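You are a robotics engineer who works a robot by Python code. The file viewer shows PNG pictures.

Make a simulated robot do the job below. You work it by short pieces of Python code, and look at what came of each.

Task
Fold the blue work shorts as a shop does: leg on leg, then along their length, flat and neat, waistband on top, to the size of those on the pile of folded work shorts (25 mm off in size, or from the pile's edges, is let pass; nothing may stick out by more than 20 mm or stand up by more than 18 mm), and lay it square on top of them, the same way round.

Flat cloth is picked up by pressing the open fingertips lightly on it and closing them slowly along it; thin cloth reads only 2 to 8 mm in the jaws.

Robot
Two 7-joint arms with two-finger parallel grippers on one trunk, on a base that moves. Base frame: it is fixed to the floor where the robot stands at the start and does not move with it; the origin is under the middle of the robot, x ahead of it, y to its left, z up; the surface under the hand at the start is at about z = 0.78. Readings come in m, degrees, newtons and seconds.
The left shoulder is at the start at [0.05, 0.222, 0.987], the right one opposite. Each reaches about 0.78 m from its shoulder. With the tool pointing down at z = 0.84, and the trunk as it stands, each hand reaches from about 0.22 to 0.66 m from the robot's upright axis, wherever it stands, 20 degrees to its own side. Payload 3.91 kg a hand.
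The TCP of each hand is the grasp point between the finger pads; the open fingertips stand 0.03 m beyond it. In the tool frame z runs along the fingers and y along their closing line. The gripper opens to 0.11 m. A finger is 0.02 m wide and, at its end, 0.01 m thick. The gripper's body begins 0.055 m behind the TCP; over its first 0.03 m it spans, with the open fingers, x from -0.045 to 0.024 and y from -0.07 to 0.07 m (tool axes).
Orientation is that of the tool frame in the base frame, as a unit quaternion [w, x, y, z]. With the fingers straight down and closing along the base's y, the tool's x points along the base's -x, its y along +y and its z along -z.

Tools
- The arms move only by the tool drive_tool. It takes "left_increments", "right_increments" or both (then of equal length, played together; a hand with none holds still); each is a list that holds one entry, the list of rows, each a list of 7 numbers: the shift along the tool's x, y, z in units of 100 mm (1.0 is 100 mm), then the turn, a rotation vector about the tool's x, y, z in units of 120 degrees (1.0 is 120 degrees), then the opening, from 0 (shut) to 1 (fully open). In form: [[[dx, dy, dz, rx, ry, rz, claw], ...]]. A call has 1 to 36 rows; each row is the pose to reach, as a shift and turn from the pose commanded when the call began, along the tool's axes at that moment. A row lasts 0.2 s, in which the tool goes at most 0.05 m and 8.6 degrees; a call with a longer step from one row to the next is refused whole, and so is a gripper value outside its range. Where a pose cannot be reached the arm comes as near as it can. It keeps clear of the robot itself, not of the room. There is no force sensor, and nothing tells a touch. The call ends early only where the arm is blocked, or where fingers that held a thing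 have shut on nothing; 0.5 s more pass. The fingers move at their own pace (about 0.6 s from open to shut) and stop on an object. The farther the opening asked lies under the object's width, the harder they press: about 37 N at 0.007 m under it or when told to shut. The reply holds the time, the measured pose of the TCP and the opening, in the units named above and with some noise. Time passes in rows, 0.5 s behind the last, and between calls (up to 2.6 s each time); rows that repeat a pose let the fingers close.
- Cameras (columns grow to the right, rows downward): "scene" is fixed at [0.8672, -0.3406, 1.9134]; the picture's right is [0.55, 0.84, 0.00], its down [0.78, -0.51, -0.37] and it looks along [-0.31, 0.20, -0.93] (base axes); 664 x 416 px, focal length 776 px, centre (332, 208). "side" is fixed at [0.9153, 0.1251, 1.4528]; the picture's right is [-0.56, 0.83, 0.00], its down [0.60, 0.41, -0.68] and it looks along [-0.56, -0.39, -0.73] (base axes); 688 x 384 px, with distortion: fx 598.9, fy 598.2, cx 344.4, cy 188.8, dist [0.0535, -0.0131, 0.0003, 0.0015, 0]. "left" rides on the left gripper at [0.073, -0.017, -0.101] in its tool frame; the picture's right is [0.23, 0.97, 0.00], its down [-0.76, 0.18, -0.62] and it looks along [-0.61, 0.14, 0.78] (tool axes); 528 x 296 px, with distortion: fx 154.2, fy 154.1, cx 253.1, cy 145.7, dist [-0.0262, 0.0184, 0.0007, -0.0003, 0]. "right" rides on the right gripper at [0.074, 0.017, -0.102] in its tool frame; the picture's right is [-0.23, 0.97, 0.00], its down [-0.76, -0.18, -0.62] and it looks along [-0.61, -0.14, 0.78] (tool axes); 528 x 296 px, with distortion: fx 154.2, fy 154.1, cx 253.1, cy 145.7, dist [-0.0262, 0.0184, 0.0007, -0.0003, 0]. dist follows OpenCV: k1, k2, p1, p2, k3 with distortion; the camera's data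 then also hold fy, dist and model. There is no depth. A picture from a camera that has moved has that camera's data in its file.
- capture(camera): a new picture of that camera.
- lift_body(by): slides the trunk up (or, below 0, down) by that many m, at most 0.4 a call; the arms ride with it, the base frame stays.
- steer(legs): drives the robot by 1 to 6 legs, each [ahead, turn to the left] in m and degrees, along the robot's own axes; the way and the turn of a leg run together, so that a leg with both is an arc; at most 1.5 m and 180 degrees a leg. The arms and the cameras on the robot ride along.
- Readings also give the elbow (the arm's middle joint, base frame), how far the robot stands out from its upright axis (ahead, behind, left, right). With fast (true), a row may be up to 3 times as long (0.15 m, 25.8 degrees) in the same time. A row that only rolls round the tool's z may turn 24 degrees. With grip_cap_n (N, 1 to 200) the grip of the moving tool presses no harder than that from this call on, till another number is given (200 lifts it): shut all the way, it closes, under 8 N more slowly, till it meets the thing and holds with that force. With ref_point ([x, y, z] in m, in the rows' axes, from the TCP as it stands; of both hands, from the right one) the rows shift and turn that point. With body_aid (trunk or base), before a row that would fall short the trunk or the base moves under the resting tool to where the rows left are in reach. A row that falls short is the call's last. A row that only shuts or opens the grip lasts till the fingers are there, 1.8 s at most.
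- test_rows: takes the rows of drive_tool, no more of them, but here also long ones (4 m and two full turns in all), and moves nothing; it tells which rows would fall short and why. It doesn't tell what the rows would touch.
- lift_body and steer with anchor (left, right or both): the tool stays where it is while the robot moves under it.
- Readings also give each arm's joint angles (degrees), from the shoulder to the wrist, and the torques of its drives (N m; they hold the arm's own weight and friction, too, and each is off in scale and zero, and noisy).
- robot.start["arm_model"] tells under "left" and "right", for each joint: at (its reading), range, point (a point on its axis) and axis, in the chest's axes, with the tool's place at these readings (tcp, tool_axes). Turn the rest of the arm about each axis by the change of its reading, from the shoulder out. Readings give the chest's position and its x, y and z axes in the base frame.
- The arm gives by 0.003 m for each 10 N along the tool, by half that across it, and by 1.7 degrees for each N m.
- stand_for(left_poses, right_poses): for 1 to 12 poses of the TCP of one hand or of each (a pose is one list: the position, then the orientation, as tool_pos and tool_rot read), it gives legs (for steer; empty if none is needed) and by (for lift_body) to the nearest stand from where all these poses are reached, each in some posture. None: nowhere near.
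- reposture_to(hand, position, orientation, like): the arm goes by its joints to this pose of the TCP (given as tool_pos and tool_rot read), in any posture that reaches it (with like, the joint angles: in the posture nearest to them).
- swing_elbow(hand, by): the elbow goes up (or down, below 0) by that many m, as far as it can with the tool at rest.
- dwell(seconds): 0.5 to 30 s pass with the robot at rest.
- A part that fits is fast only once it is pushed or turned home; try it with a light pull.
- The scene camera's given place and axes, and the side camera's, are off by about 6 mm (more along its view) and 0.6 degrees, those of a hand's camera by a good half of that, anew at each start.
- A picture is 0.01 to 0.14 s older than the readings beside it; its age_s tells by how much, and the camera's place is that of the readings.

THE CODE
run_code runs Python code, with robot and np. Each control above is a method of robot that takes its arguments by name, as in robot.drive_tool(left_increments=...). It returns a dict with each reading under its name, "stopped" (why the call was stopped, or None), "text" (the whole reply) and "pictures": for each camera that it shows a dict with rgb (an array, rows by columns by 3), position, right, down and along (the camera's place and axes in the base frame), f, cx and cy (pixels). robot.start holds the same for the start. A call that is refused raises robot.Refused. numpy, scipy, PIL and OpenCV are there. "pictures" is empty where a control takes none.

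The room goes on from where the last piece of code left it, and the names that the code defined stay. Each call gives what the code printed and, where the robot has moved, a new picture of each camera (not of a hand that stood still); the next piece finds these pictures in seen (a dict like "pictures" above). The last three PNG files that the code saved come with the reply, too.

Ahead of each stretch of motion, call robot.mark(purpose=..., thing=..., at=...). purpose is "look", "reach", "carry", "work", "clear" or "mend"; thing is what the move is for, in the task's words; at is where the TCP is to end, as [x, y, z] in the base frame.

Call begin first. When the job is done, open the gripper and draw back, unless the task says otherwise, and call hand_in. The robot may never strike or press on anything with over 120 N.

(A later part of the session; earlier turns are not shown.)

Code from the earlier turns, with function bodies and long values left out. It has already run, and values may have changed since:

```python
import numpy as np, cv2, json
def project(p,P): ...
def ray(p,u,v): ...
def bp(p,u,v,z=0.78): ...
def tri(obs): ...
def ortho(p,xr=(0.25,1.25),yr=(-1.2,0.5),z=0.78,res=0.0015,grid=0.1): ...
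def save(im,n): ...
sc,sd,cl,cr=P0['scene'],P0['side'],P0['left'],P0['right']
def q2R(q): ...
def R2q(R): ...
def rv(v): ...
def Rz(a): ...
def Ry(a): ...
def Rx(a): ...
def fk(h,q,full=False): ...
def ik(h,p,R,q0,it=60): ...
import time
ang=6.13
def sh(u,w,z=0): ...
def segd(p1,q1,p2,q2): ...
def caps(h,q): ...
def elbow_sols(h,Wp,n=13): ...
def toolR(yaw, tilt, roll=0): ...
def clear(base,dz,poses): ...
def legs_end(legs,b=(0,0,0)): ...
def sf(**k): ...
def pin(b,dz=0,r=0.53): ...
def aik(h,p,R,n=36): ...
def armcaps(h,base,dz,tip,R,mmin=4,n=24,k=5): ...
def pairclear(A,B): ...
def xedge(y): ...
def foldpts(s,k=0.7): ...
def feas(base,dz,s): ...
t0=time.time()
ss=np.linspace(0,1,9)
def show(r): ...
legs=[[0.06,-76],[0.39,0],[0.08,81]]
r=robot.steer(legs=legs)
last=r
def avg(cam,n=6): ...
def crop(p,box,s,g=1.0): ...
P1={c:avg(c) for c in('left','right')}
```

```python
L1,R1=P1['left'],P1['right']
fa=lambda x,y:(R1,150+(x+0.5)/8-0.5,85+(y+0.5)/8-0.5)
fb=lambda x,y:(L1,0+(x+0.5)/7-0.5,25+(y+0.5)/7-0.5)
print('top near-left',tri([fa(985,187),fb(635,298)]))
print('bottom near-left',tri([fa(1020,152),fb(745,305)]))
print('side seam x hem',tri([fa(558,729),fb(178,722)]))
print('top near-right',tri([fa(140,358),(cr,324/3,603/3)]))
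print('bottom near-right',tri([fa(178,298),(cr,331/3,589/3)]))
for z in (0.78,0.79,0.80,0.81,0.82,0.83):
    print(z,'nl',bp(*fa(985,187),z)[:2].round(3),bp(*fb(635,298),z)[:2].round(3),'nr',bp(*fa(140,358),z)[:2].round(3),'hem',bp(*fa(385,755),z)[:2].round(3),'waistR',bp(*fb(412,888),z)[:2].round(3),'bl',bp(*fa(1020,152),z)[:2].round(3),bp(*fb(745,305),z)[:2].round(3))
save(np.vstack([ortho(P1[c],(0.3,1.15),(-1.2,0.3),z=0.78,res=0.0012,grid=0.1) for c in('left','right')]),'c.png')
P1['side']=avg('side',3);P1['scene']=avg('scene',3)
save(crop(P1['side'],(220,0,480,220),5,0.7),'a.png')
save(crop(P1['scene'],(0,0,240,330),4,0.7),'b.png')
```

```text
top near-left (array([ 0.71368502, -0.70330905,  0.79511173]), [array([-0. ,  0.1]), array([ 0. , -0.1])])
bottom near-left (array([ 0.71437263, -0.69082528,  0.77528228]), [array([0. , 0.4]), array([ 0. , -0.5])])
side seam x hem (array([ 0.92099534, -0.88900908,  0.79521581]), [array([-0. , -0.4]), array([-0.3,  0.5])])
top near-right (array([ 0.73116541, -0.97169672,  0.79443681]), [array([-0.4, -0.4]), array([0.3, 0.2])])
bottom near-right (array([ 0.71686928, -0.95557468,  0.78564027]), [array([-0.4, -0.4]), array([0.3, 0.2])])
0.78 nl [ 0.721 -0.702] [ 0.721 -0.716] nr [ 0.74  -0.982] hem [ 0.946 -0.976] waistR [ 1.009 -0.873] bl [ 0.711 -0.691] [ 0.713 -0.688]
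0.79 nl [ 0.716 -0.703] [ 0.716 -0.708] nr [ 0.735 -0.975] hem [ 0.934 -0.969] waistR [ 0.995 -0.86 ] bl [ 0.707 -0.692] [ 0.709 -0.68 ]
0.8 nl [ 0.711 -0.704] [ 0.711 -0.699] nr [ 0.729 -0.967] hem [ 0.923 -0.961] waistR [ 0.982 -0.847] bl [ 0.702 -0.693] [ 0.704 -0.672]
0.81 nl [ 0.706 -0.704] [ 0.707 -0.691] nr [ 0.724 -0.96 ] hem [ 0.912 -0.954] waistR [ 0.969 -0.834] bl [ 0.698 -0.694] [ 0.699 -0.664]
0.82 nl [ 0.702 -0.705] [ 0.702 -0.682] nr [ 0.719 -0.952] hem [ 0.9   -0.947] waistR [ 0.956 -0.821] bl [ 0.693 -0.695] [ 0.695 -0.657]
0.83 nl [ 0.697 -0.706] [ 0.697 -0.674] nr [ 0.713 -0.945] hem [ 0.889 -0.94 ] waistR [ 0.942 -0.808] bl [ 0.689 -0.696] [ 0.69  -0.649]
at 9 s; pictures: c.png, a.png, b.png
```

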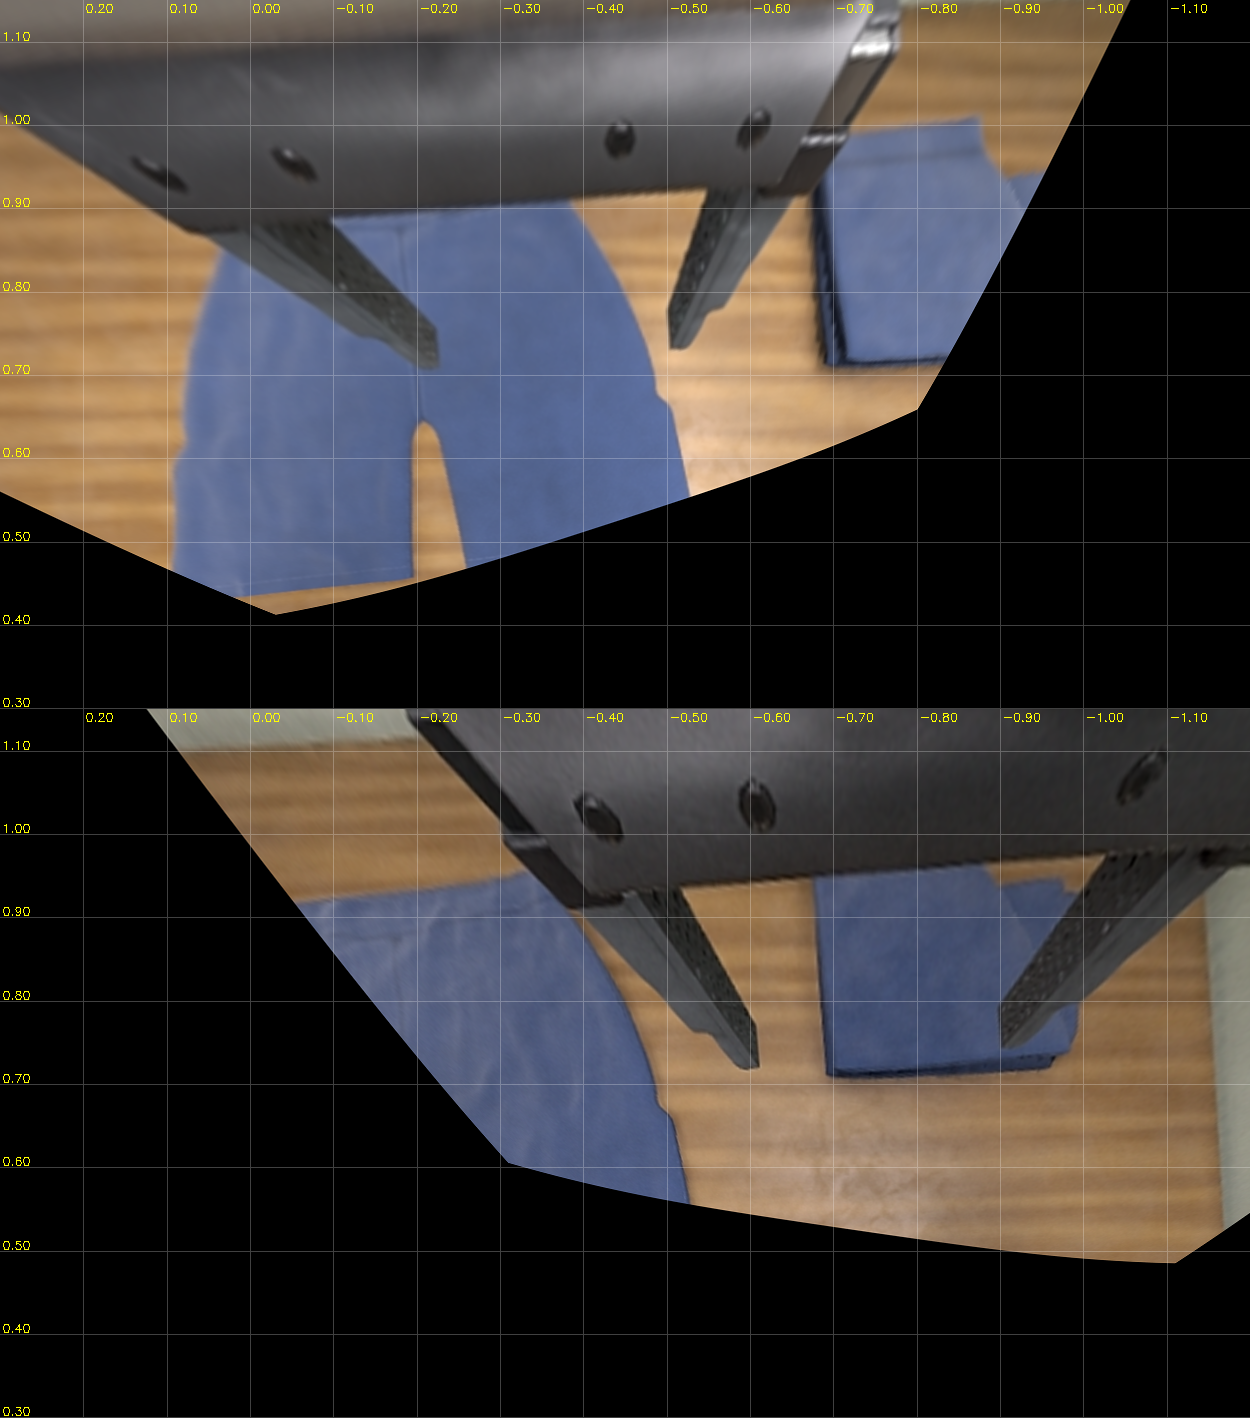

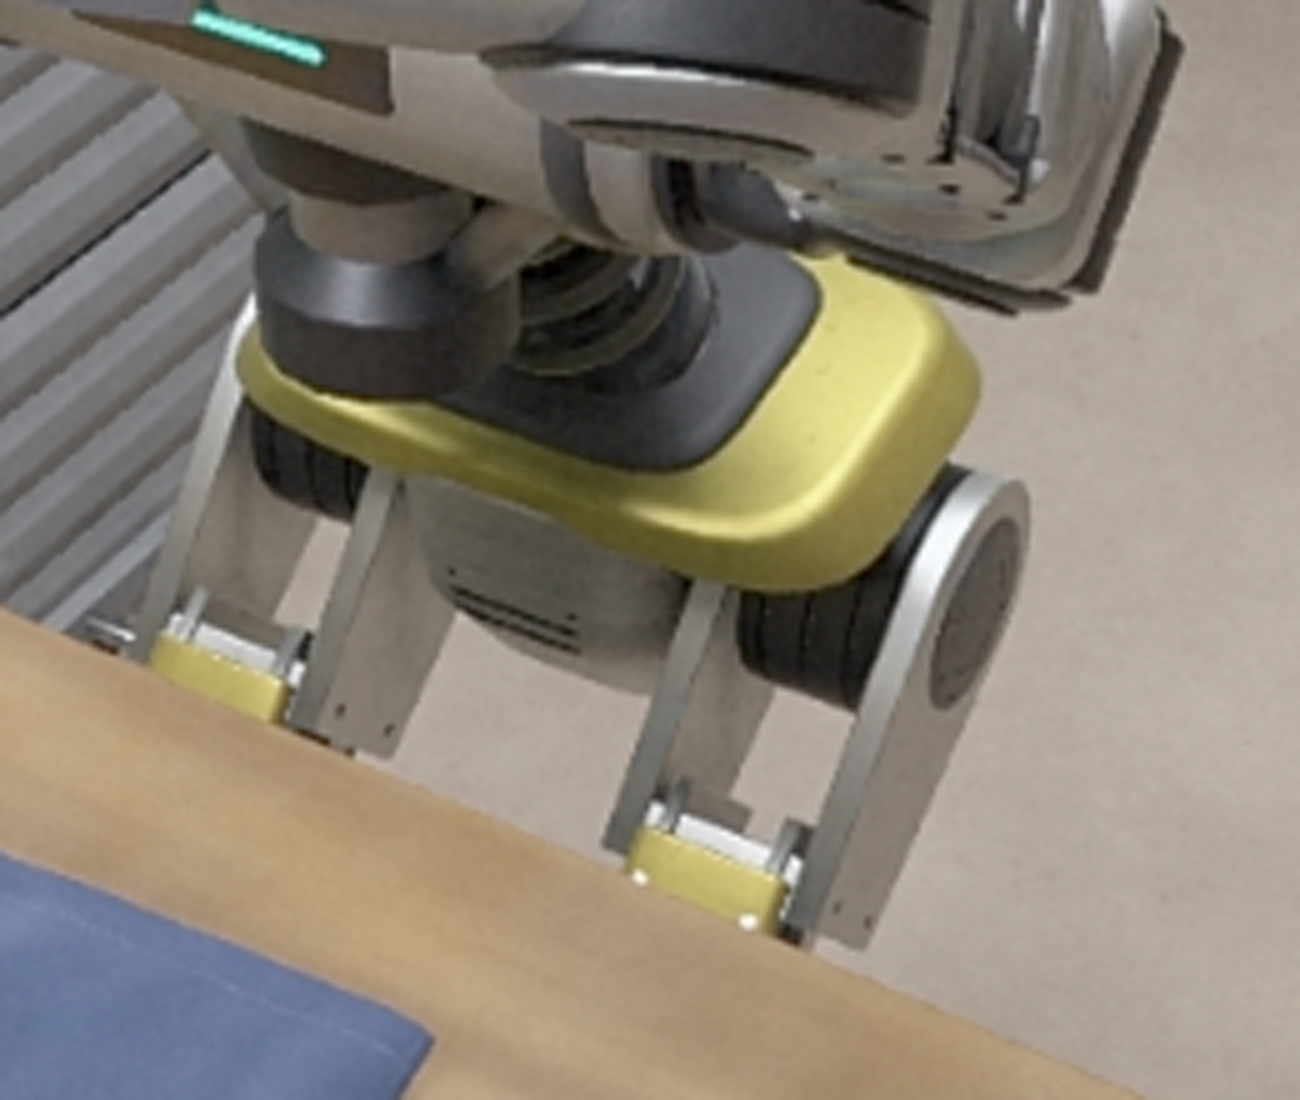

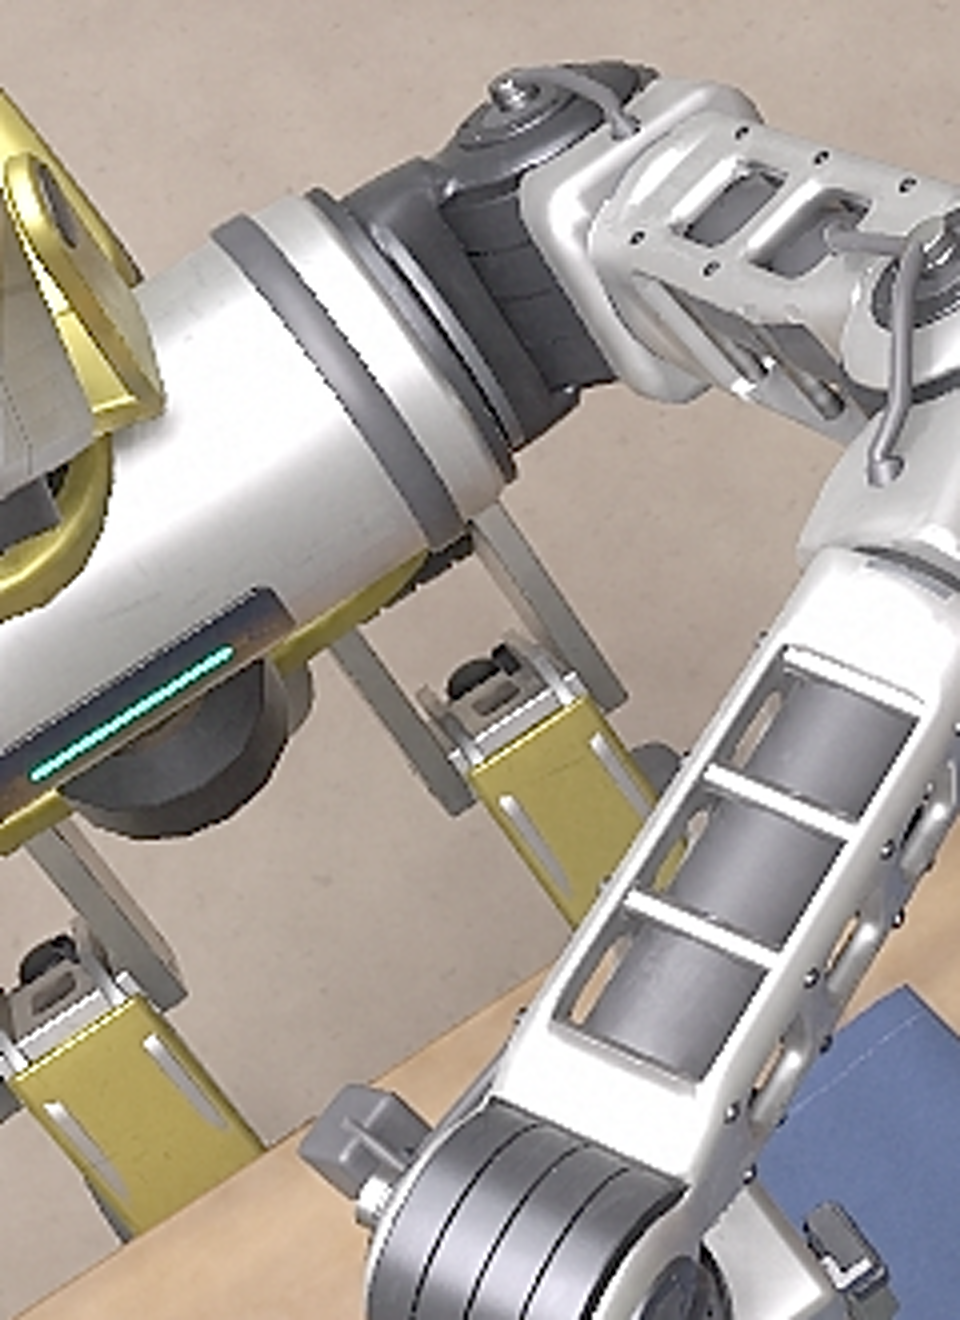

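```python
cp=np.array(last['chest position']); CA=np.array(last['chest axes']).T
toB=lambda X:(CA.T@(X-cp)+[0,0,cp[2]]).round(3)
fs=lambda x,y:(P1['side'],220+(x+0.5)/5-0.5,(y+0.5)/5-0.5)
fc=lambda x,y:(P1['scene'],(x+0.5)/4-0.5,(y+0.5)/4-0.5)
for n,o in {'L outer plate tip':[fs(825,935),fc(628,697)],'L inner plate tip':[fs(603,845),fc(455,815)],'Lcover top out':[fs(783,880),fc(585,697)],'R inner plate tip':[fs(318,728),fc(186,997)],'LED left end':[fs(322,58),fc(230,653)],'LED r end':[fs(197,18),fc(35,775)]}.items():
    X,r=tri(o); print(n,toB(X),r)
def onl(o,l):
    d=ray(*o); c=o[0]['position']; n=CA[:,1]; t=(l-(c-cp)@n)/(d@n); return toB(c+t*d)
for l in (0.16,0.175):
    print(l,'hinge',onl(fs(975,612),l),'hinge top',onl(fs(1020,485),l))
for l in (0.13,0.15,0.17):
    print(l,'pelvis FL bottom',onl(fs(830,580),l),'FL top',onl(fs(815,500),l),'RL top',onl(fs(935,315),l), 'FR',onl(fs(240,375),-l))
print('waist front bottom',onl(fs(320,390),0),onl(fs(330,320),0))
```

```text
L outer plate tip [-0.013  0.164  0.552] [array([-0.5,  0.3]), array([ 0. , -0.7])]
L inner plate tip [-0.004  0.065  0.565] [array([ 0.1, -0.1]), array([0. , 0.2])]
Lcover top out [-0.011  0.145  0.578] [array([-0.,  0.]), array([ 0., -0.])]
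R inner plate tip [-0.005 -0.08   0.564] [array([-0.3,  0.2]), array([ 0. , -0.4])]
LED left end [0.108 0.033 0.978] [array([-0.6,  0.4]), array([ 0. , -0.8])]
LED r end [ 0.087 -0.038  0.956] [array([-4.5,  2.9]), array([-0. , -6.3])]
0.16 hinge [-0.155  0.16   0.62 ] hinge top [-0.191  0.16   0.663]
0.175 hinge [-0.116  0.175  0.656] hinge top [-0.15   0.175  0.697]
0.13 pelvis FL bottom [-0.071  0.13   0.687] FL top [-0.053  0.13   0.739] RL top [-0.153  0.13   0.761] FR [-0.043 -0.13   0.709]
0.15 pelvis FL bottom [-0.027  0.15   0.727] FL top [-0.01   0.15   0.777] RL top [-0.105  0.15   0.797] FR [-0.068 -0.15   0.686]
0.17 pelvis FL bottom [0.017 0.17  0.767] FL top [0.033 0.17  0.814] RL top [-0.057  0.17   0.834] FR [-0.093 -0.17   0.663]
waist front bottom [0.078 0.    0.827] [0.069 0.    0.85 ]
at 9 s; pictures: none, as the robot has not moved
```

```python
def armopts(h,base,dz,tip,R,n=24):
    Rb=Rz(base[2]); t=np.array([base[0],base[1],0.9874+dz])
    tip=Rb.T@(tip-t); R=Rb.T@R; z=R[:,2]; y=R[:,1]; Wp=tip-0.22*z
    so=aik(h,tip-0.03*z,R,n)
    if so is None: return []
    Q,E,mg=so
    mg=np.minimum(mg,(Q[:,3]-22)*0.6)
    ok=np.where((mg>0)&(E[:,2]+t[2]>0.88)&(Q[:,5]>0)&(Q[:,0]>0)&(Q[:,1]<110))[0]
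    ok=ok[np.argsort(-mg[ok])][:3]
    s=np.array([0.05,0.2222*(1 if h=='left' else -1),0]); out=[]
    for i in ok:
        e=E[i]; a=[(s,e,0.055),(e,Wp,0.048),(Wp,tip-0.12*z,0.045),(tip-0.105*z-0.045*y,tip-0.105*z+0.045*y,0.04)]
        ca=min(segd(p,q,np.array([0.05,-0.12,0]),np.array([0.05,0.12,0]))-r-0.07 for p,q,r in a[1:])
        out.append((a,min(ca,mg[i]*0.004),Q[i]))
    return out
def score(base,dz,s,o,full=False):
    n,f=foldpts(s); nt,nr,ft,fr=o
    A=armopts('right',base,dz,f,toolR(ang,ft,fr))
    if not A: return (-1,None) if full else -1
    r=pairclear(A,armopts('left',base,dz,n,toolR(ang,nt,nr)))
    return r if full else r[0]
def orient(s,v):
    nt=v[0]+(v[1]-v[0])*s; ft=v[2]+(v[3]-v[2])*min(1,s*1.8)
    return nt,-5+(v[4]+5)*s,ft,-5+(v[5]+5)*min(1,s*1.6)
def plan_score(x,verbose=False):
    y1,th1,cl1,ss_,d,dth,dz=x[:7]; v=x[7:13]; dth2=x[13]
    b1=(xedge(y1)-cl1,y1,th1); sc_=[]
    def rec(b,s):
        c,arg=score(b,dz,s,orient(s,v),True)
        pel=max((Rz(b[2])@np.array(p))[0] for p in ([-0.045,-0.145,0],[-0.13,-0.175,0],[0.09,0,0]))
        c=min(c,0.025+xedge(b[1])-b[0]-pel); sc_.append(c)
        if verbose: print(np.round(b,3),round(s,2),round(c,3),np.round(orient(s,v)),None if arg is None else (arg[0].round(),arg[1].round()))
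    for s in np.linspace(0,ss_,3): rec(b1,s)
    for k in (0.5,1): b2=legs_end([[d*k,dth*k]],b1); rec(b2,ss_)
    b2=legs_end([[0,dth2]],b2)
    for s in np.linspace(ss_,1,3): rec(b2,s)
    sc_=np.array(sc_); return sc_.min()+0.05*sc_.mean()-0.0002*(abs(v[0])+abs(v[2]))+0.0001*(v[4]+v[5])-0.00005*abs(dth2)
from scipy.optimize import differential_evolution
bnds=[(-0.5,-0.25),(45,100),(0.14,0.24),(0.4,0.7),(-0.4,-0.15),(-45,30),(-0.03,0.12),(0,35),(0,45),(0,35),(10,50),(-5,30),(10,40),(-40,0)]
t0=time.time()
de=differential_evolution(lambda x:-plan_score(x),bnds,popsize=5,maxiter=70,seed=1,polish=False,tol=1e-4)
print(time.time()-t0,de.fun,de.x.round(3)); plan_score(de.x,True)
```

```text
42.693777322769165 -0.022503434875231012 [-4.1600e-01  7.6309e+01  1.4400e-01  5.0000e-01 -1.8600e-01 -9.3820e+00
  6.7000e-02  6.8600e+00  3.7659e+01  1.9039e+01  2.8852e+01  1.0470e+00
  3.9319e+01 -9.8710e+00]
[ 0.232 -0.416 76.309] 0.0 0.029 [ 7. -5. 19. -5.] (array([  63.,   18.,   25.,   39.,  149.,   91., -143.]), array([  89.,  -11., -106.,   39.,  -71.,   75.,  158.]))
[ 0.232 -0.416 76.309] 0.25 0.029 [15. -3. 23. 13.] (array([  95.,   73.,  -93.,   81., -110.,   75.,  -97.]), array([ 131.,  -10., -131.,   75.,  -24.,   54.,  162.]))
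[ 0.232 -0.416 76.309] 0.5 0.029 [22. -2. 28. 30.] (array([  83.,  108.,  -81.,  108., -107.,   56.,  -97.]), array([ 126.,   -7.,  -88.,  102.,  -68.,   62., -139.]))
[ 0.206 -0.506 71.618] 0.5 0.075 [22. -2. 28. 30.] (array([  49.,   78.,  -36.,   87., -117.,   66., -100.]), array([ 113.,   -1.,  -87.,   91.,  -75.,   72., -151.]))
[ 0.174 -0.593 66.927] 0.5 0.034 [22. -2. 28. 30.] (array([ 104.,   52., -114.,   53.,  -90.,   47., -106.]), array([ 144.,  -14., -139.,   76.,   -6.,   48.,  161.]))
[ 0.174 -0.593 57.056] 0.5 0.024 [22. -2. 28. 30.] (array([  81.,    4.,   46.,   32.,  147.,   66., -149.]), array([  93.,   12.,  -68.,   87.,  -95.,   92., -156.]))
[ 0.174 -0.593 57.056] 0.75 0.069 [30. -0. 29. 39.] (array([ 102.,   63., -115.,   72.,  -93.,   32., -104.]), array([ 108.,   -6.,  -89.,  107., -101.,   70., -113.]))
[ 0.174 -0.593 57.056] 1.0 0.022 [38.  1. 29. 39.] (array([  80.,   70., -102.,   73.,  -97.,   22., -107.]), array([  56.,  -17.,  -95.,  105., -156.,   89., -116.]))
at 9 s; pictures: none, as the robot has not moved
```

```python
FLIP=Rz(180)
def score(base,dz,s,o,full=False):
    n,f=foldpts(s); nt,nr,ft,fr=o
    A=armopts('right',base,dz,f,toolR(ang,ft,fr))
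    if not A: return (-1,None) if full else -1
    r=pairclear(A,armopts('left',base,dz,n,toolR(ang,nt,nr)@FLIP))
    return r if full else r[0]
def plan_score(x,verbose=False):
    y1,th1,cl1,ss_,d,dth,dz=x[:7]; v=x[7:13]; dth2=x[13]; dth0=x[14]; ride=x[15]
    b1=(xedge(y1)-cl1,y1,th1); sc_=[]
    def rec(b,s):
        c,arg=score(b,dz,s,orient(s,v),True)
        pel=max((Rz(b[2])@np.array(p))[0] for p in ([-0.045,-0.145,0],[-0.13,-0.175,0],[0.09,0,0]))
        c=min(c,0.025+xedge(b[1])-b[0]-pel); sc_.append(c)
        if verbose: print(np.round(b,3),round(s,2),round(c,3),np.round(orient(s,v)),None if arg is None else (arg[0].round(),arg[1].round()))
    for s in np.linspace(0,ss_,3): rec(b1,s)
    b1=legs_end([[0,dth0]],b1); rec(b1,ss_)
    for k in (0.5,1): b2=legs_end([[d*k,dth*k]],b1); rec(b2,ss_)
    b2=legs_end([[0,dth2]],b2)
    for s in np.linspace(ss_,1,3): rec(b2,s)
    sc_=np.array(sc_); return sc_.min()+0.05*sc_.mean()-0.0002*(abs(v[0])+abs(v[2]))-0.0001*v[1]+0.0001*(v[4]+v[5])-0.00003*(abs(dth2)+abs(dth0))
bnds=[(-0.45,-0.3),(50,85),(0.14,0.2),(0.48,0.68),(-0.38,-0.18),(-35,10),(0,0.12),(0,25),(10,40),(0,30),(20,50),(-5,25),(25,45),(-40,0),(0,30),(0,1)]
t0=time.time()
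de=differential_evolution(lambda x:-plan_score(x),bnds,popsize=4,maxiter=100,seed=2,polish=False,tol=1e-4)
print(time.time()-t0,de.fun,de.x.round(3).tolist()); plan_score(de.x,True)
```

```text
78.09792304039001 -0.02871008829801041 [-0.408, 69.309, 0.143, 0.53, -0.248, 4.915, 0.014, 14.834, 38.363, 25.393, 48.121, -3.233, 31.548, -15.701, 4.209, 0.387]
[ 0.232 -0.408 69.309] 0.0 0.047 [15. -5. 25. -5.] (array([  68.,    9.,   20.,   42.,  144.,   91., -143.]), array([  97.,   10., -105.,   69.,  -71.,   66.,   -8.]))
[ 0.232 -0.408 69.309] 0.26 0.048 [21. -5. 36. 10.] (array([ 100.,   63.,  -95.,   84., -121.,   82.,  -91.]), array([114.,  14., -94.,  88., -66.,  71.,  11.]))
[ 0.232 -0.408 69.309] 0.53 0.046 [27. -4. 47. 26.] (array([  64.,   99.,  -58.,  117., -131.,   70.,  -78.]), array([142.,  -0., -91., 106., -56.,  53.,  44.]))
[ 0.232 -0.408 73.518] 0.53 0.037 [27. -4. 47. 26.] (array([ 124.,  106., -108.,  119., -135.,   78.,  -88.]), array([141.,  -3., -90., 104., -54.,  53.,  41.]))
[ 0.199 -0.527 75.976] 0.53 0.07 [27. -4. 47. 26.] (array([  40.,   81.,  -26.,   97., -140.,   77.,  -88.]), array([127.,  -4., -93.,  85., -58.,  61.,  20.]))
[ 0.172 -0.648 78.433] 0.53 0.036 [27. -4. 47. 26.] (array([  99.,   65.,  -96.,   67., -131.,   64.,  -85.]), array([115., -14., -89.,  51., -62.,  74.,  -4.]))
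[ 0.172 -0.648 62.732] 0.53 0.048 [27. -4. 47. 26.] (array([  74.,    7.,   18.,   42.,  150.,   64., -131.]), array([108.,   9., -79.,  74., -78.,  80.,  13.]))
[ 0.172 -0.648 62.732] 0.76 0.084 [33. -4. 48. 32.] (array([ 108.,   61., -118.,   79., -132.,   49.,  -68.]), array([111.,  -2., -87., 102., -93.,  64.,  54.]))
[ 0.172 -0.648 62.732] 1.0 0.039 [38. -3. 48. 32.] (array([  92.,   69., -111.,   84., -147.,   44.,  -59.]), array([  73.,  -13.,  -91.,  107., -138.,   78.,   65.]))
at 9 s; pictures: none, as the robot has not moved
```

```python
legs=[[0.0,50],[0.063,13]]
b0=(0.195,-0.448,4.8); print(legs_end(legs,b0))
robot.mark(purpose='reach',thing='blue work shorts, left side',at=[0.68,-0.13,1.02])
r=robot.steer(legs=legs); show(r); last=r
```

```text
[ 0.225 -0.393 67.8  ]
{'stopped': "stopped in leg 1: the robot was blocked (the scanner: something stands in the base's way); the commanded pose is now the measured one", 'clock': 15.8, 'left_tool_pos': [0.4714, -0.117, 1.0225], 'left_tool_rot': [0.0, -0.413, 0.911, 0.0], 'left_grip_width': 0.11, 'left_joint angles': [127.9, 10.4, -101.2, 74.6, -53.2, 96.8, -117.2], 'left_joint torques': [11.12, 1.39, 6.26, -3.62, -0.15, -0.21, 0.05], 'left_elbow': [0.191, -0.064, 1.167], 'right_tool_pos': [0.7101, -0.3529, 1.0218], 'right_tool_rot': [0.0, -0.412, 0.911, 0.0], 'right_grip_width': 0.11, 'right_joint angles': [147.7, 53.4, -127.0, 91.6, -58.6, 102.0, -149.4], 'right_joint torques': [8.27, -5.02, 4.96, -2.65, 0.03, 0.01, 0.0], 'right_elbow': [0.641, -0.625, 1.142], 'trunk travel left (down, up)': [-0.229, 0.253], 'robot x, y, heading': [0.1937, -0.4472, 48.8], 'stands out': [0.48, 0.29, 0.32, 0.52], 'chest position': [0.1954, -0.448, 0.9874], 'stopped in leg 1': "the robot was blocked (the scanner: something stands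 in the base's way); the commanded pose is now the measured one"}
at 16 s; pictures: scene, right, left, side
```

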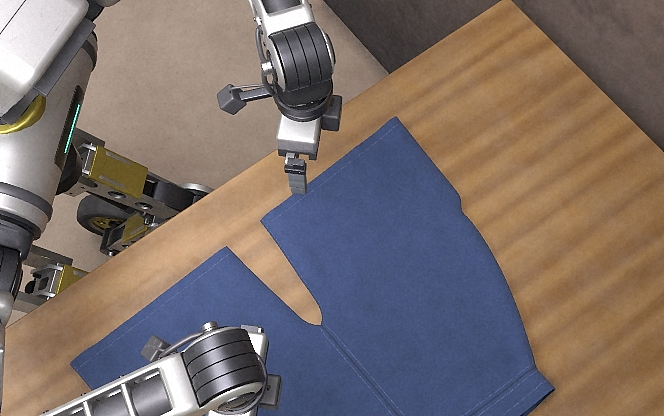

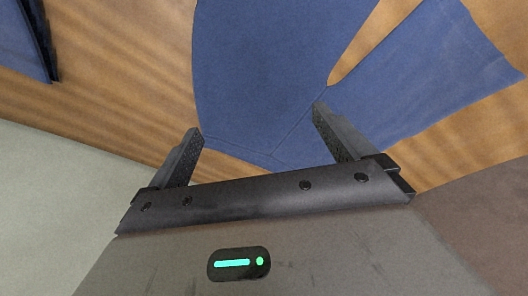

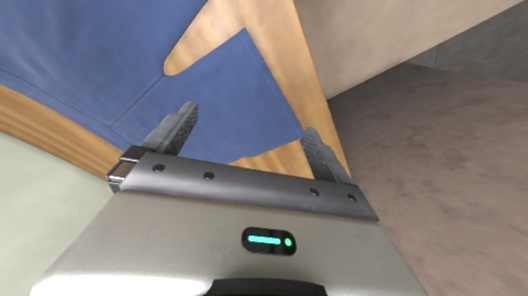

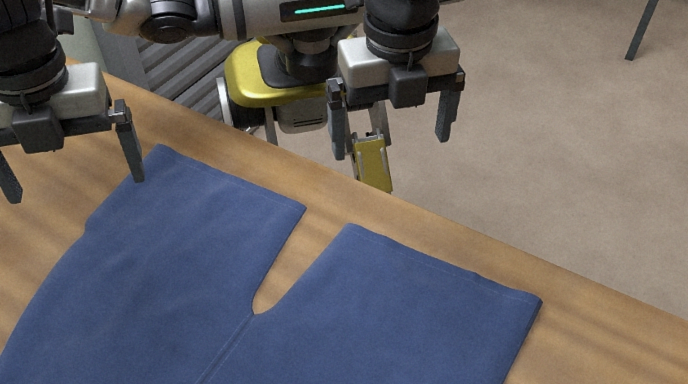

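```python
print(r['text'][:400])
P2={c:avg(c,4) for c in('left','right','scene','side')}
save(crop(P2['scene'],(0,90,260,350),4,0.7),'a.png')
save(crop(P2['side'],(190,0,460,230),5,0.7),'b.png')
def pin2(b,r=0.56,z=-0.15,angs=(0,45,90)):
    Rb=Rz(b[2]); t=np.array([b[0],b[1],0.9874]); out={}
    for h,sg in (('left',1),('right',-1)):
        L=[]
        for a in angs:
            p=np.array([0.05,0.2222*sg,z])+r*np.array([np.cos(np.radians(a)),sg*np.sin(np.radians(a)),0])
            L.append(list(map(float,Rb@p+t))+R2q(Rb@toolR(sg*a,0)))
        out[h+'_poses']=L
    return out
bn=(0.1954,-0.448,48.8)
def sf2(**k):
    r=robot.stand_for(**k); return (None if r['legs'] is None else legs_end(r['legs'],bn).tolist()),r['by']
for b in [(0.195,-0.448,49),(0.195,-0.448,64),(0.195,-0.448,79),(0.225,-0.39,64),(0.15,-0.4,64),(0.17,-0.65,79),(0.25,-0.6,19),(0.25,-0.8,4)]:
    print(b,[sf2(**pin2(b,r=r_,z=z)) for r_,z in ((0.5,-0.15),(0.55,-0.15),(0.5,0.0))])
```

```text
clock: 15.8
left_tool_pos: [0.4714, -0.117, 1.0225]
left_tool_rot: [0.0, -0.413, 0.911, 0.0]
left_grip_width: 0.11
left_joint angles: [127.9, 10.4, -101.2, 74.6, -53.2, 96.8, -117.2]
left_joint torques: [11.12, 1.39, 6.26, -3.62, -0.15, -0.21, 0.05]
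left_elbow: [0.191, -0.064, 1.167]
right_tool_pos: [0.7101, -0.3529, 1.0218]
right_tool_rot: [0.0, -0.412, 0.911, 0.0]
right_grip_width: 0.11
right_jo
(0.195, -0.448, 49) [([0.195, -0.448, 48.8], 0.0), ([0.195, -0.448, 48.8], 0.0), ([0.195, -0.448, 48.8], 0.2)]
(0.195, -0.448, 64) [([0.195, -0.448, 63.8], -0.1), (None, None), (None, None)]
(0.195, -0.448, 79) [([0.188, -0.342, 78.8], -0.1), (None, None), (None, None)]
(0.225, -0.39, 64) [(None, None), (None, None), (None, None)]
(0.15, -0.4, 64) [([0.188, -0.342, 63.8], -0.1), (None, None), ([0.139, -0.399, 63.8], 0.2)]
(0.17, -0.65, 79) [([0.153, -0.61, 78.8], 0.0), (None, None), ([0.153, -0.61, 78.8], 0.2)]
(0.25, -0.6, 19) [([0.259, -0.603, 18.8], -0.1), (None, None), (None, None)]
(0.25, -0.8, 4) [([0.273, -0.815, 18.8], -0.1), (None, None), (None, None)]
at 16 s; pictures: scene, side, a.png, b.png
```

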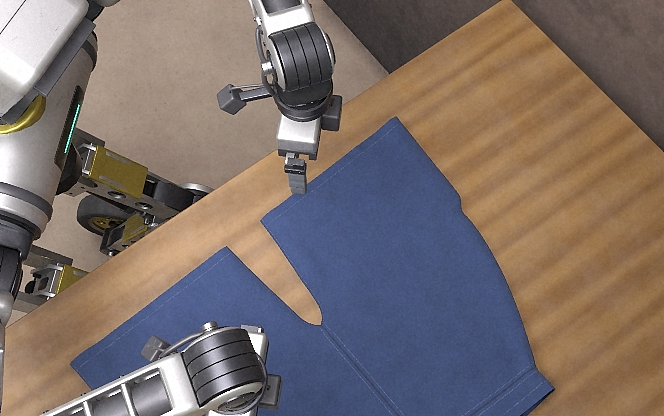

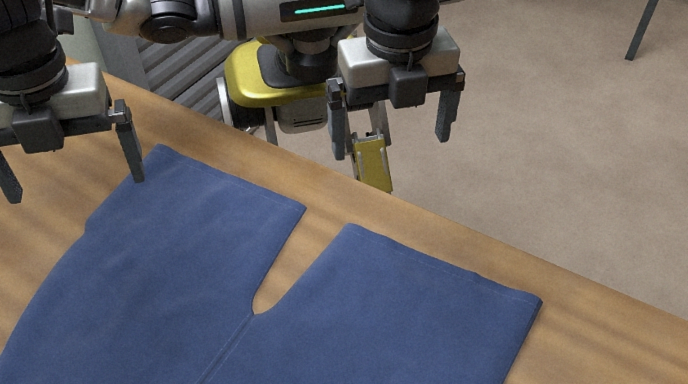

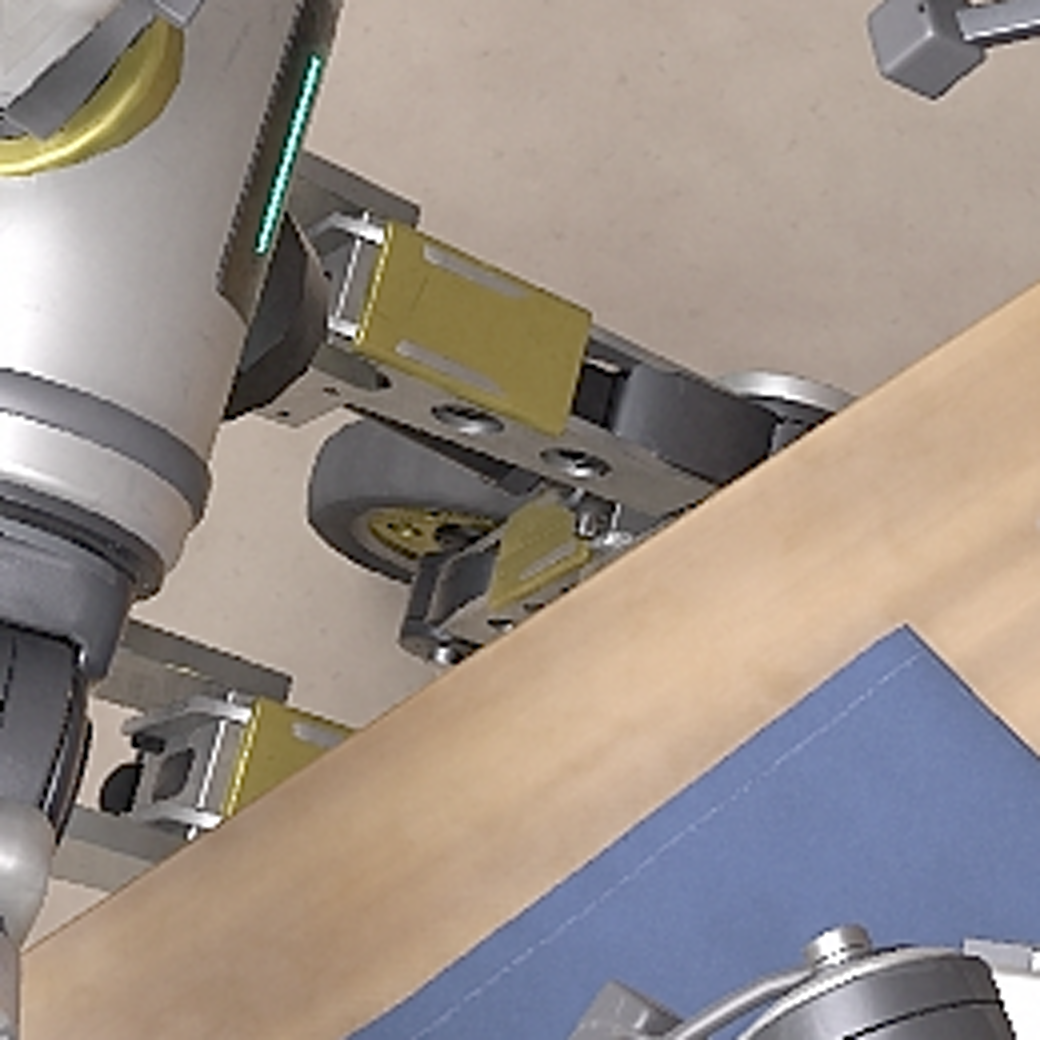

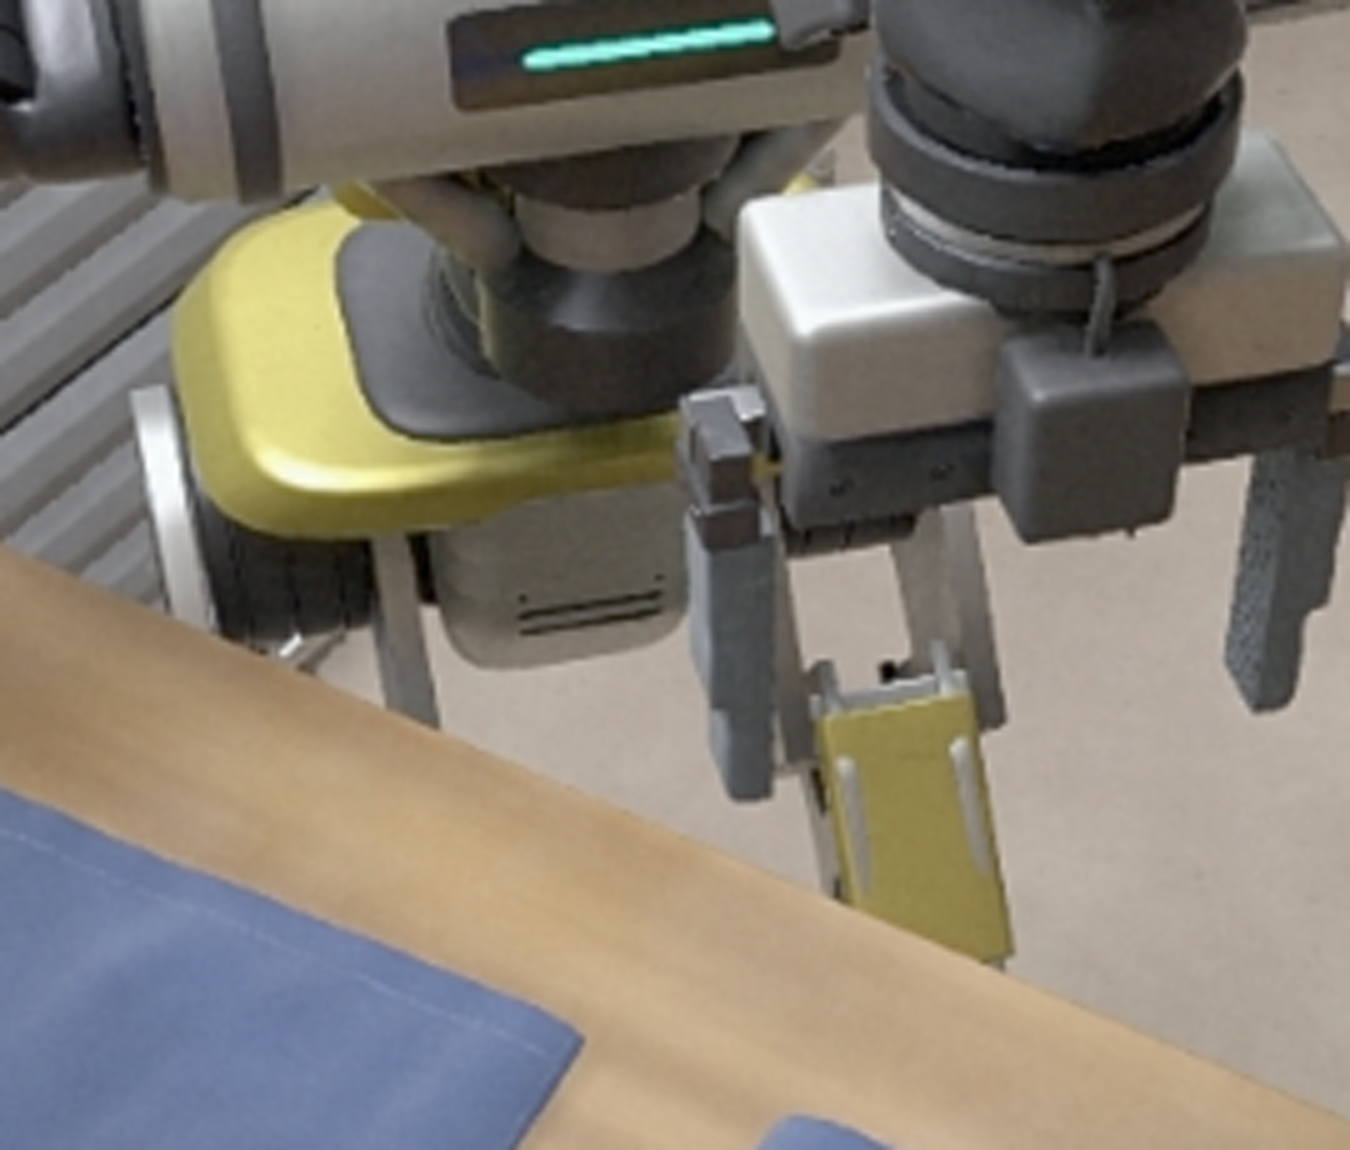

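```python
def grid(i,j): return np.array(bn[:2])+0.075*(Rz(48.8)[:2,:2]@[i,j])
for (i,j) in [(1,0),(0,-1),(0,0),(-1,-1),(-2,-2),(-3,-2),(-2,-3),(-3,-3),(-3,-4),(-1,-2)]:
    g=grid(i,j); out=[]
    for th in (3.8,18.8,33.8,48.8,63.8,78.8,93.8):
        s,by=sf2(**pin2((g[0],g[1],th),r=0.52,z=-0.13,angs=(0,45,90)))
        same=s is not None and abs(s[0]-g[0])<0.01 and abs(s[1]-g[1])<0.01 and abs(s[2]-th)<1
        out.append(f'{th:.0f}:{by if same else ("x" if s is None else "o")}')
    print(g.round(3),'clear %.3f'%(xedge(g[1])-g[0]),out)
```

```text
[ 0.245 -0.392] clear 0.129 ['4:x', '19:-0.1', '34:x', '49:x', '64:x', '79:x', '94:x']
[ 0.252 -0.497] clear 0.129 ['4:x', '19:-0.1', '34:x', '49:x', '64:x', '79:x', '94:x']
[ 0.195 -0.448] clear 0.182 ['4:x', '19:0.1', '34:-0.1', '49:0.1', '64:-0.1', '79:-0.1', '94:x']
[ 0.202 -0.554] clear 0.182 ['4:x', '19:0.1', '34:-0.1', '49:-0.1', '64:-0.1', '79:-0.1', '94:x']
[ 0.209 -0.66 ] clear 0.181 ['4:x', '19:0.1', '34:-0.1', '49:-0.1', '64:-0.1', '79:-0.1', '94:x']
[ 0.16  -0.716] clear 0.234 ['4:x', '19:0.1', '34:o', '49:o', '64:0.1', '79:o', '94:x']
[ 0.266 -0.709] clear 0.128 ['4:x', '19:-0.1', '34:x', '49:x', '64:x', '79:x', '94:x']
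[ 0.216 -0.765] clear 0.181 ['4:x', '19:0.1', '34:-0.1', '49:-0.1', '64:-0.1', '79:-0.1', '94:x']
[ 0.273 -0.815] clear 0.128 ['4:x', '19:-0.1', '34:x', '49:x', '64:x', '79:x', '94:x']
[ 0.259 -0.603] clear 0.129 ['4:x', '19:-0.1', '34:x', '49:x', '64:x', '79:x', '94:x']
at 16 s; pictures: scene, side
```

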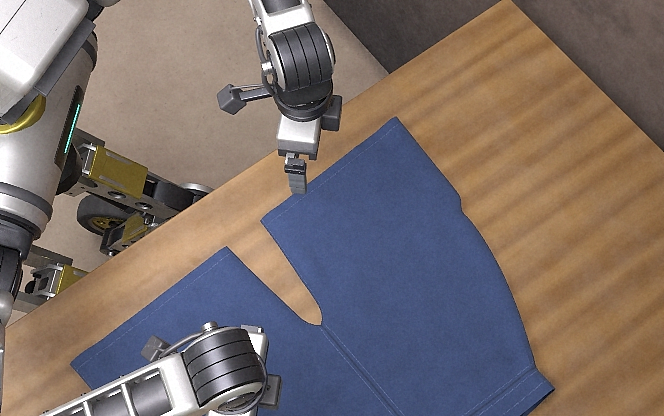

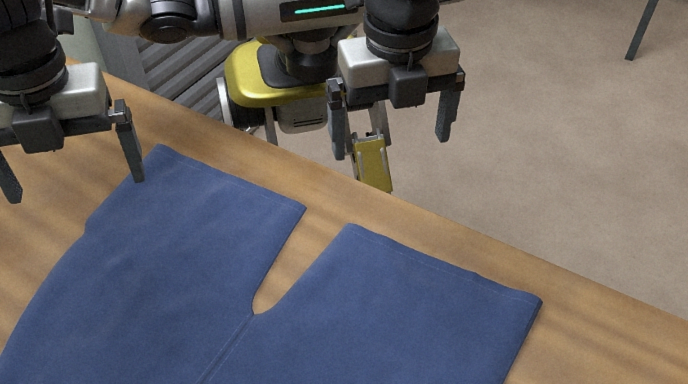

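```python
GP=np.array([[x,y,z] for x in(-0.045,0.024) for y in(-0.07,0.07) for z in(-0.055,-0.085)]+[[x,y,z] for x in(0.06,0.092) for y in(-0.035,0.035) for z in(-0.09,-0.12)])
def body_clear(R): return (((GP-[0,0,0.03])@R.T)[:,2]).min()   # height of the body above the fingertip centre
def orient2(s,v):
    a=min(1,s*1.7)
    Rn=toolR(ang+v[6]+(v[7]-v[6])*s,v[0]+(v[1]-v[0])*s,-5+(v[4]+5)*s)@FLIP
    Rf=toolR(ang+v[8]+(v[9]-v[8])*a,v[2]+(v[3]-v[2])*a,-5+(v[5]+5)*a)
    return Rn,Rf
def score2(base,dz,s,v):
    n,f=foldpts(s); Rn,Rf=orient2(s,v)
    A=armopts('right',base,dz,f,Rf)
    if not A: return (-0.2,None)
    c,arg=pairclear(A,armopts('left',base,dz,n,Rn))
    return max(-0.2,min(c,0.03+body_clear(Rn)+n[2]-0.78,0.03+body_clear(Rf)+f[2]-0.78)),arg
def mk(dz,ab):
  def ps(x,verbose=False):
    y1,th1,cl1,ss_,d,dth,dth2=x[:7]; v=x[7:]
    b1=(xedge(y1)-cl1,y1,th1); sc_=[]
    def rec(b,s):
        c,arg=score2(b,dz,s,v); t=np.radians(b[2]-3.6)
        c=min(c,0.04+2*(xedge(b[1])-b[0]-ab[0]*abs(np.cos(t))-ab[1]*np.sin(t))); sc_.append(c)
        if verbose: print(np.round(b,3),round(s,2),round(c,3),None if arg is None else (arg[0].round(),arg[1].round()))
    for s in (0,ss_): rec(b1,s)
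    b2=legs_end([[d,dth]],b1); rec(b2,ss_)
    b2=legs_end([[0,dth2]],b2)
    for s in (ss_,1): rec(b2,s)
    sc_=np.array(sc_); return sc_.min()+0.1*sc_.mean()-0.0002*(abs(v[0])+abs(v[2]))-0.0001*v[1]+0.00015*(v[4]+v[5])-0.00003*abs(dth2)-0.0002*(abs(v[6])+abs(v[8]))-0.0001*(abs(v[7])+abs(v[9]))
  return ps
bnds=[(-0.45,-0.28),(45,90),(0.15,0.24),(0.45,0.68),(-0.38,-0.18),(-35,20),(-45,0),(0,35),(10,42),(10,42),(20,45),(-5,25),(5,40),(-20,10),(-30,10),(-5,25),(-5,35)]
OUT={}
for dz,ab in ((0.0,(0.115,0.17)),(-0.1,(0.095,0.14))):
    ps=mk(dz,ab); t0=time.time()
    de=differential_evolution(lambda x:-ps(x),bnds,popsize=4,maxiter=90,seed=3,polish=False,tol=1e-4)
    print(dz,round(time.time()-t0),de.fun,de.x.round(2).tolist()); ps(de.x,True); OUT[dz]=de.x
```

```text
0.0 36 -0.002871482147749172 [-0.42, 89.47, 0.17, 0.48, -0.22, -4.24, -13.28, 31.56, 38.8, 13.08, 24.13, 3.35, 34.93, -2.46, -26.83, 2.04, 9.98]
[ 0.21  -0.419 89.475] 0 0.016 (array([ 105.,   66., -117.,   44.,  -90.,   82., -121.]), array([ 88., -17., -91.,  39., -70.,  63., -33.]))
[ 0.21  -0.419 89.475] 0.48 0.013 (array([113.,  28.,  79.,  92., 104.,  92., 139.]), array([139., -10., -94.,  89., -36.,  45.,  -6.]))
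[ 0.2   -0.635 85.232] 0.48 0.027 (array([  72.,   64.,  -29.,   52., -125.,   84., -130.]), array([114., -16., -90.,  41., -49.,  74., -34.]))
[ 0.2   -0.635 71.953] 0.48 0.018 (array([  90.,   19.,   44.,   30.,  150.,   81., -157.]), array([ 123.,    4., -108.,   65.,  -38.,   61.,  -28.]))
[ 0.2   -0.635 71.953] 1 0.018 (array([   4.,   95.,  -19.,   81.,  -73.,   35., -133.]), array([  74.,  -13.,  -89.,  108., -124.,   66.,   29.]))
-0.1 34 -0.03884372421834416 [-0.39, 89.53, 0.15, 0.6, -0.25, -19.98, -7.2, 33.97, 39.22, 15.45, 38.53, -1.19, 24.56, 1.54, -17.78, 2.7, 12.22]
[ 0.223 -0.389 89.533] 0 0.049 (array([ 125.,   73., -118.,   59., -101.,   97., -118.]), array([ 97.,  -7., -85.,  61., -73.,  65., -14.]))
[ 0.223 -0.389 89.533] 0.6 0.048 (array([122.,  29.,  61., 103., 106.,  98., 125.]), array([158., -10., -79.,  89., -29.,  49.,  14.]))
[ 0.178 -0.633 69.556] 0.6 0.077 (array([ 108.,   56.,  -84.,   54., -110.,   72., -123.]), array([133.,   2., -95.,  70., -44.,  64.,  -3.]))
[ 0.178 -0.633 62.354] 0.6 0.049 (array([ 125.,   36., -134.,   42.,  -68.,   53., -127.]), array([126.,  11., -85.,  78., -60.,  70.,   9.]))
[ 0.178 -0.633 62.354] 1 0.048 (array([ 106.,   73., -102.,   80., -106.,   54., -116.]), array([ 108.,   -8.,  -88.,  109., -104.,   56.,   54.]))
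at 16 s; pictures: none, as the robot has not moved
```

```python
def foldpts(s,k=0.7):
    f=np.pi*s
    return sh(0.04,0.295*np.cos(f),0.295*k*np.sin(f)),sh(0.437,0.18*np.cos(f),0.18*k*np.sin(f))
def feas3(base,dz,s):
    n,f=foldpts(s)
    fo=[(0,35,-4),(15,35,-4)] if s<0.15 else [(0,35,0),(15,35,20),(15,20,20)]
    no=[(0,30,0),(-15,30,0)] if s>0.15 else [(0,25,-4)]
    b=-1
    for o in fo:
        A=armopts('right',base,dz,f,toolR(ang+o[0],*o[1:]))
        if not A: continue
        for o2 in no:
            b=max(b,pairclear(A,armopts('left',base,dz,n,toolR(ang+o2[0],*o2[1:])@FLIP))[0])
    return b
ss=np.linspace(0,1,11)
for dz in (0,):
  for cl_ in (0.2,0.25):
   for th in (45,55,65,75,85):
    print('dz',dz,'clear',cl_,'th',th)
    for by in np.arange(-0.25,-0.8,-0.05):
        base=(xedge(by)-cl_,by,th)
        row=[feas3(base,dz,s) for s in ss]
        if max(row)>0: print('   %.2f'%by,' '.join('%3d'%(c*1000) if c>0 else '  .' for c in row))
```

```text
dz 0 clear 0.2 th 45
   -0.25 104 109 110 122  96  59   .   .   .   .   .
   -0.30  69  76 114 126 127  82  30   .   .   .   .
   -0.35   7  23  87 105 123 108  62   0   .   .   .
   -0.40   .   .  47  75 101 122  85  30   .   .   .
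   -0.45   .   .   .  28  70 100 113  65   5   .   .
   -0.50   .   .   .   .  19  70 102  87  44  10   .
   -0.55   .   .   .   .   .  21  73 103  75  47  32
   -0.60   .   .   .   .   .   .  26  73  98  79  65
   -0.65   .   .   .   .   .   .   .  27  67  85  88
   -0.70   .   .   .   .   .   .   .   .  15  47  53
dz 0 clear 0.2 th 55
   -0.25 136 141 145 122  78  34   .   .   .   .   .
   -0.30 110 115 143 152 109  61   8   .   .   .   .
   -0.35  74  81 122 135 133  87  35   .   .   .   .
   -0.40  13  29  94 113 132 113  63   1   .   .   .
   -0.45   .   .  54  82 109 131  89  35   .   .   .
   -0.50   .   .   .  37  78 109 114  67  12   .   .
   -0.55   .   .   .   .  29  78 110  95  52  16   3
   -0.60   .   .   .   .   .  31  81 111  81  50  38
   -0.65   .   .   .   .   .   .  36  82 107  82  72
   -0.70   .   .   .   .   .   .   .  37  76  93  97
   -0.75   .   .   .   .   .   .   .   .  26  56  61
dz 0 clear 0.2 th 65
   -0.25 122 116 116  89  53  12   .   .   .   .   .
   -0.30 134 130 130 107  74  33   .   .   .   .   .
   -0.35 111 117 140 123  94  55  10   .   .   .   .
   -0.40  75  82 125 132 109  76  34   .   .   .   .
   -0.45  12  28  97 116 121  94  56   1   .   .   .
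   -0.50   .   .  56  85 112 108  77  36   .   .   .
   -0.55   .   .   .  39  81 112  94  60  18   .   .
   -0.60   .   .   .   .  32  81 108  80  46  17   5
   -0.65   .   .   .   .   .  34  84  98  70  45  35
   -0.70   .   .   .   .   .   .  39  85  92  71  63
   -0.75   .   .   .   .   .   .   .  40  79  92  87
dz 0 clear 0.2 th 75
   -0.25  73  68  71  52  25   .   .   .   .   .   .
   -0.30  80  77  81  65  40   .   .   .   .   .   .
   -0.35  80  78  86  75  55  26   .   .   .   .   .
   -0.40  71  72  88  80  65  40   8   .   .   .   .
   -0.45  26  39  82  82  71  54  25   .   .   .   .
   -0.50   .   .  52  76  75  62  40   7   .   .   .
   -0.55   .   .   .  48  73  67  53  25   .   .   .
   -0.60   .   .   .   .  60  70  61  42  13   .   .
   -0.65   .   .   .   .   .  65  65  54  32  10   0
   -0.70   .   .   .   .   .  29  68  63  48  31  24
   -0.75   .   .   .   .   .   .  35  67  60  48  43
dz 0 clear 0.2 th 85
   -0.25  24  21  28   8   .   .   .   .   .   .   .
   -0.30  25  23  33  24   .   .   .   .   .   .   .
   -0.35  17  18  35  28  17   .   .   .   .   .   .
   -0.40   .   .  30  30  22   .   .   .   .   .   .
   -0.45   .   .  13  25  25  14   .   .   .   .   .
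   -0.50   .   .   .   8  21  19   6   .   .   .   .
   -0.55   .   .   .   .  10  20  12   .   .   .   .
   -0.60   .   .   .   .   .  14  16   4   .   .   .
   -0.65   .   .   .   .   .   .  17  12   .   .   .
   -0.70   .   .   .   .   .   .  10  15   6   .   .
   -0.75   .   .   .   .   .   .   .  15  13   5   1
dz 0 clear 0.25 th 45
   -0.25  60  67  94 104  91  35   .   .   .   .   .
   -0.30   0  17  70  85  99  65   6   .   .   .   .
   -0.35   .   .  31  58  80  95  37   .   .   .   .
   -0.40   .   .   .   8  51  79  68  13   .   .   .
   -0.45   .   .   .   .   .  50  80  45   .   .   .
   -0.50   .   .   .   .   .   .  52  76  31   .   .
   -0.55   .   .   .   .   .   .   0  53  63  31  20
   -0.60   .   .   .   .   .   .   .   1  47  64  55
   -0.65   .   .   .   .   .   .   .   .   .  25  31
dz 0 clear 0.25 th 55
   -0.25 101 106 124  96  54   4   .   .   .   .   .
   -0.30  70  76 106 117  79  31   .   .   .   .   .
   -0.35  17  30  82  97 100  57   6   .   .   .   .
   -0.40   .   .  45  70  93  80  33   .   .   .   .
   -0.45   .   .   .  27  65  92  59  11   .   .   .
   -0.50   .   .   .   .  18  64  82  39   .   .   .
   -0.55   .   .   .   .   .  18  66  65  26   .   .
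   -0.60   .   .   .   .   .   .  23  67  54  27  16
   -0.65   .   .   .   .   .   .   .  24  61  56  47
   -0.70   .   .   .   .   .   .   .   .  12  42  47
dz 0 clear 0.25 th 65
   -0.25  85  79  80  54  19   .   .   .   .   .   .
   -0.30  94  90  93  71  40   0   .   .   .   .   .
   -0.35  74  80 100  84  57  20   .   .   .   .   .
   -0.40  22  35  87  92  71  40   0   .   .   .   .
   -0.45   .   .  51  76  81  56  21   .   .   .   .
   -0.50   .   .   .  34  71  69  41   3   .   .   .
   -0.55   .   .   .   .  26  71  56  26   .   .   .
   -0.60   .   .   .   .   .  27  68  44  15   .   .
   -0.65   .   .   .   .   .   .  31  61  37  15   7
   -0.70   .   .   .   .   .   .   .  32  56  38  31
   -0.75   .   .   .   .   .   .   .   .  22  50  52
dz 0 clear 0.25 th 75
   -0.25  32  28  32  14   .   .   .   .   .   .   .
   -0.30  36  33  40  25   2   .   .   .   .   .   .
   -0.35  31  31  44  33  15   .   .   .   .   .   .
   -0.40   8  13  42  37  23   0   .   .   .   .   .
   -0.45   .   .  29  35  27  12   .   .   .   .   .
   -0.50   .   .   .  21  28  19   0   .   .   .   .
   -0.55   .   .   .   .  19  22  11   .   .   .   .
   -0.60   .   .   .   .   .  21  17   2   .   .   .
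   -0.65   .   .   .   .   .   5  20  12   .   .   .
   -0.70   .   .   .   .   .   .  17  18   9   .   .
   -0.75   .   .   .   .   .   .   .  21  18   9   6
dz 0 clear 0.25 th 85
at 16 s; pictures: none, as the robot has not moved
```

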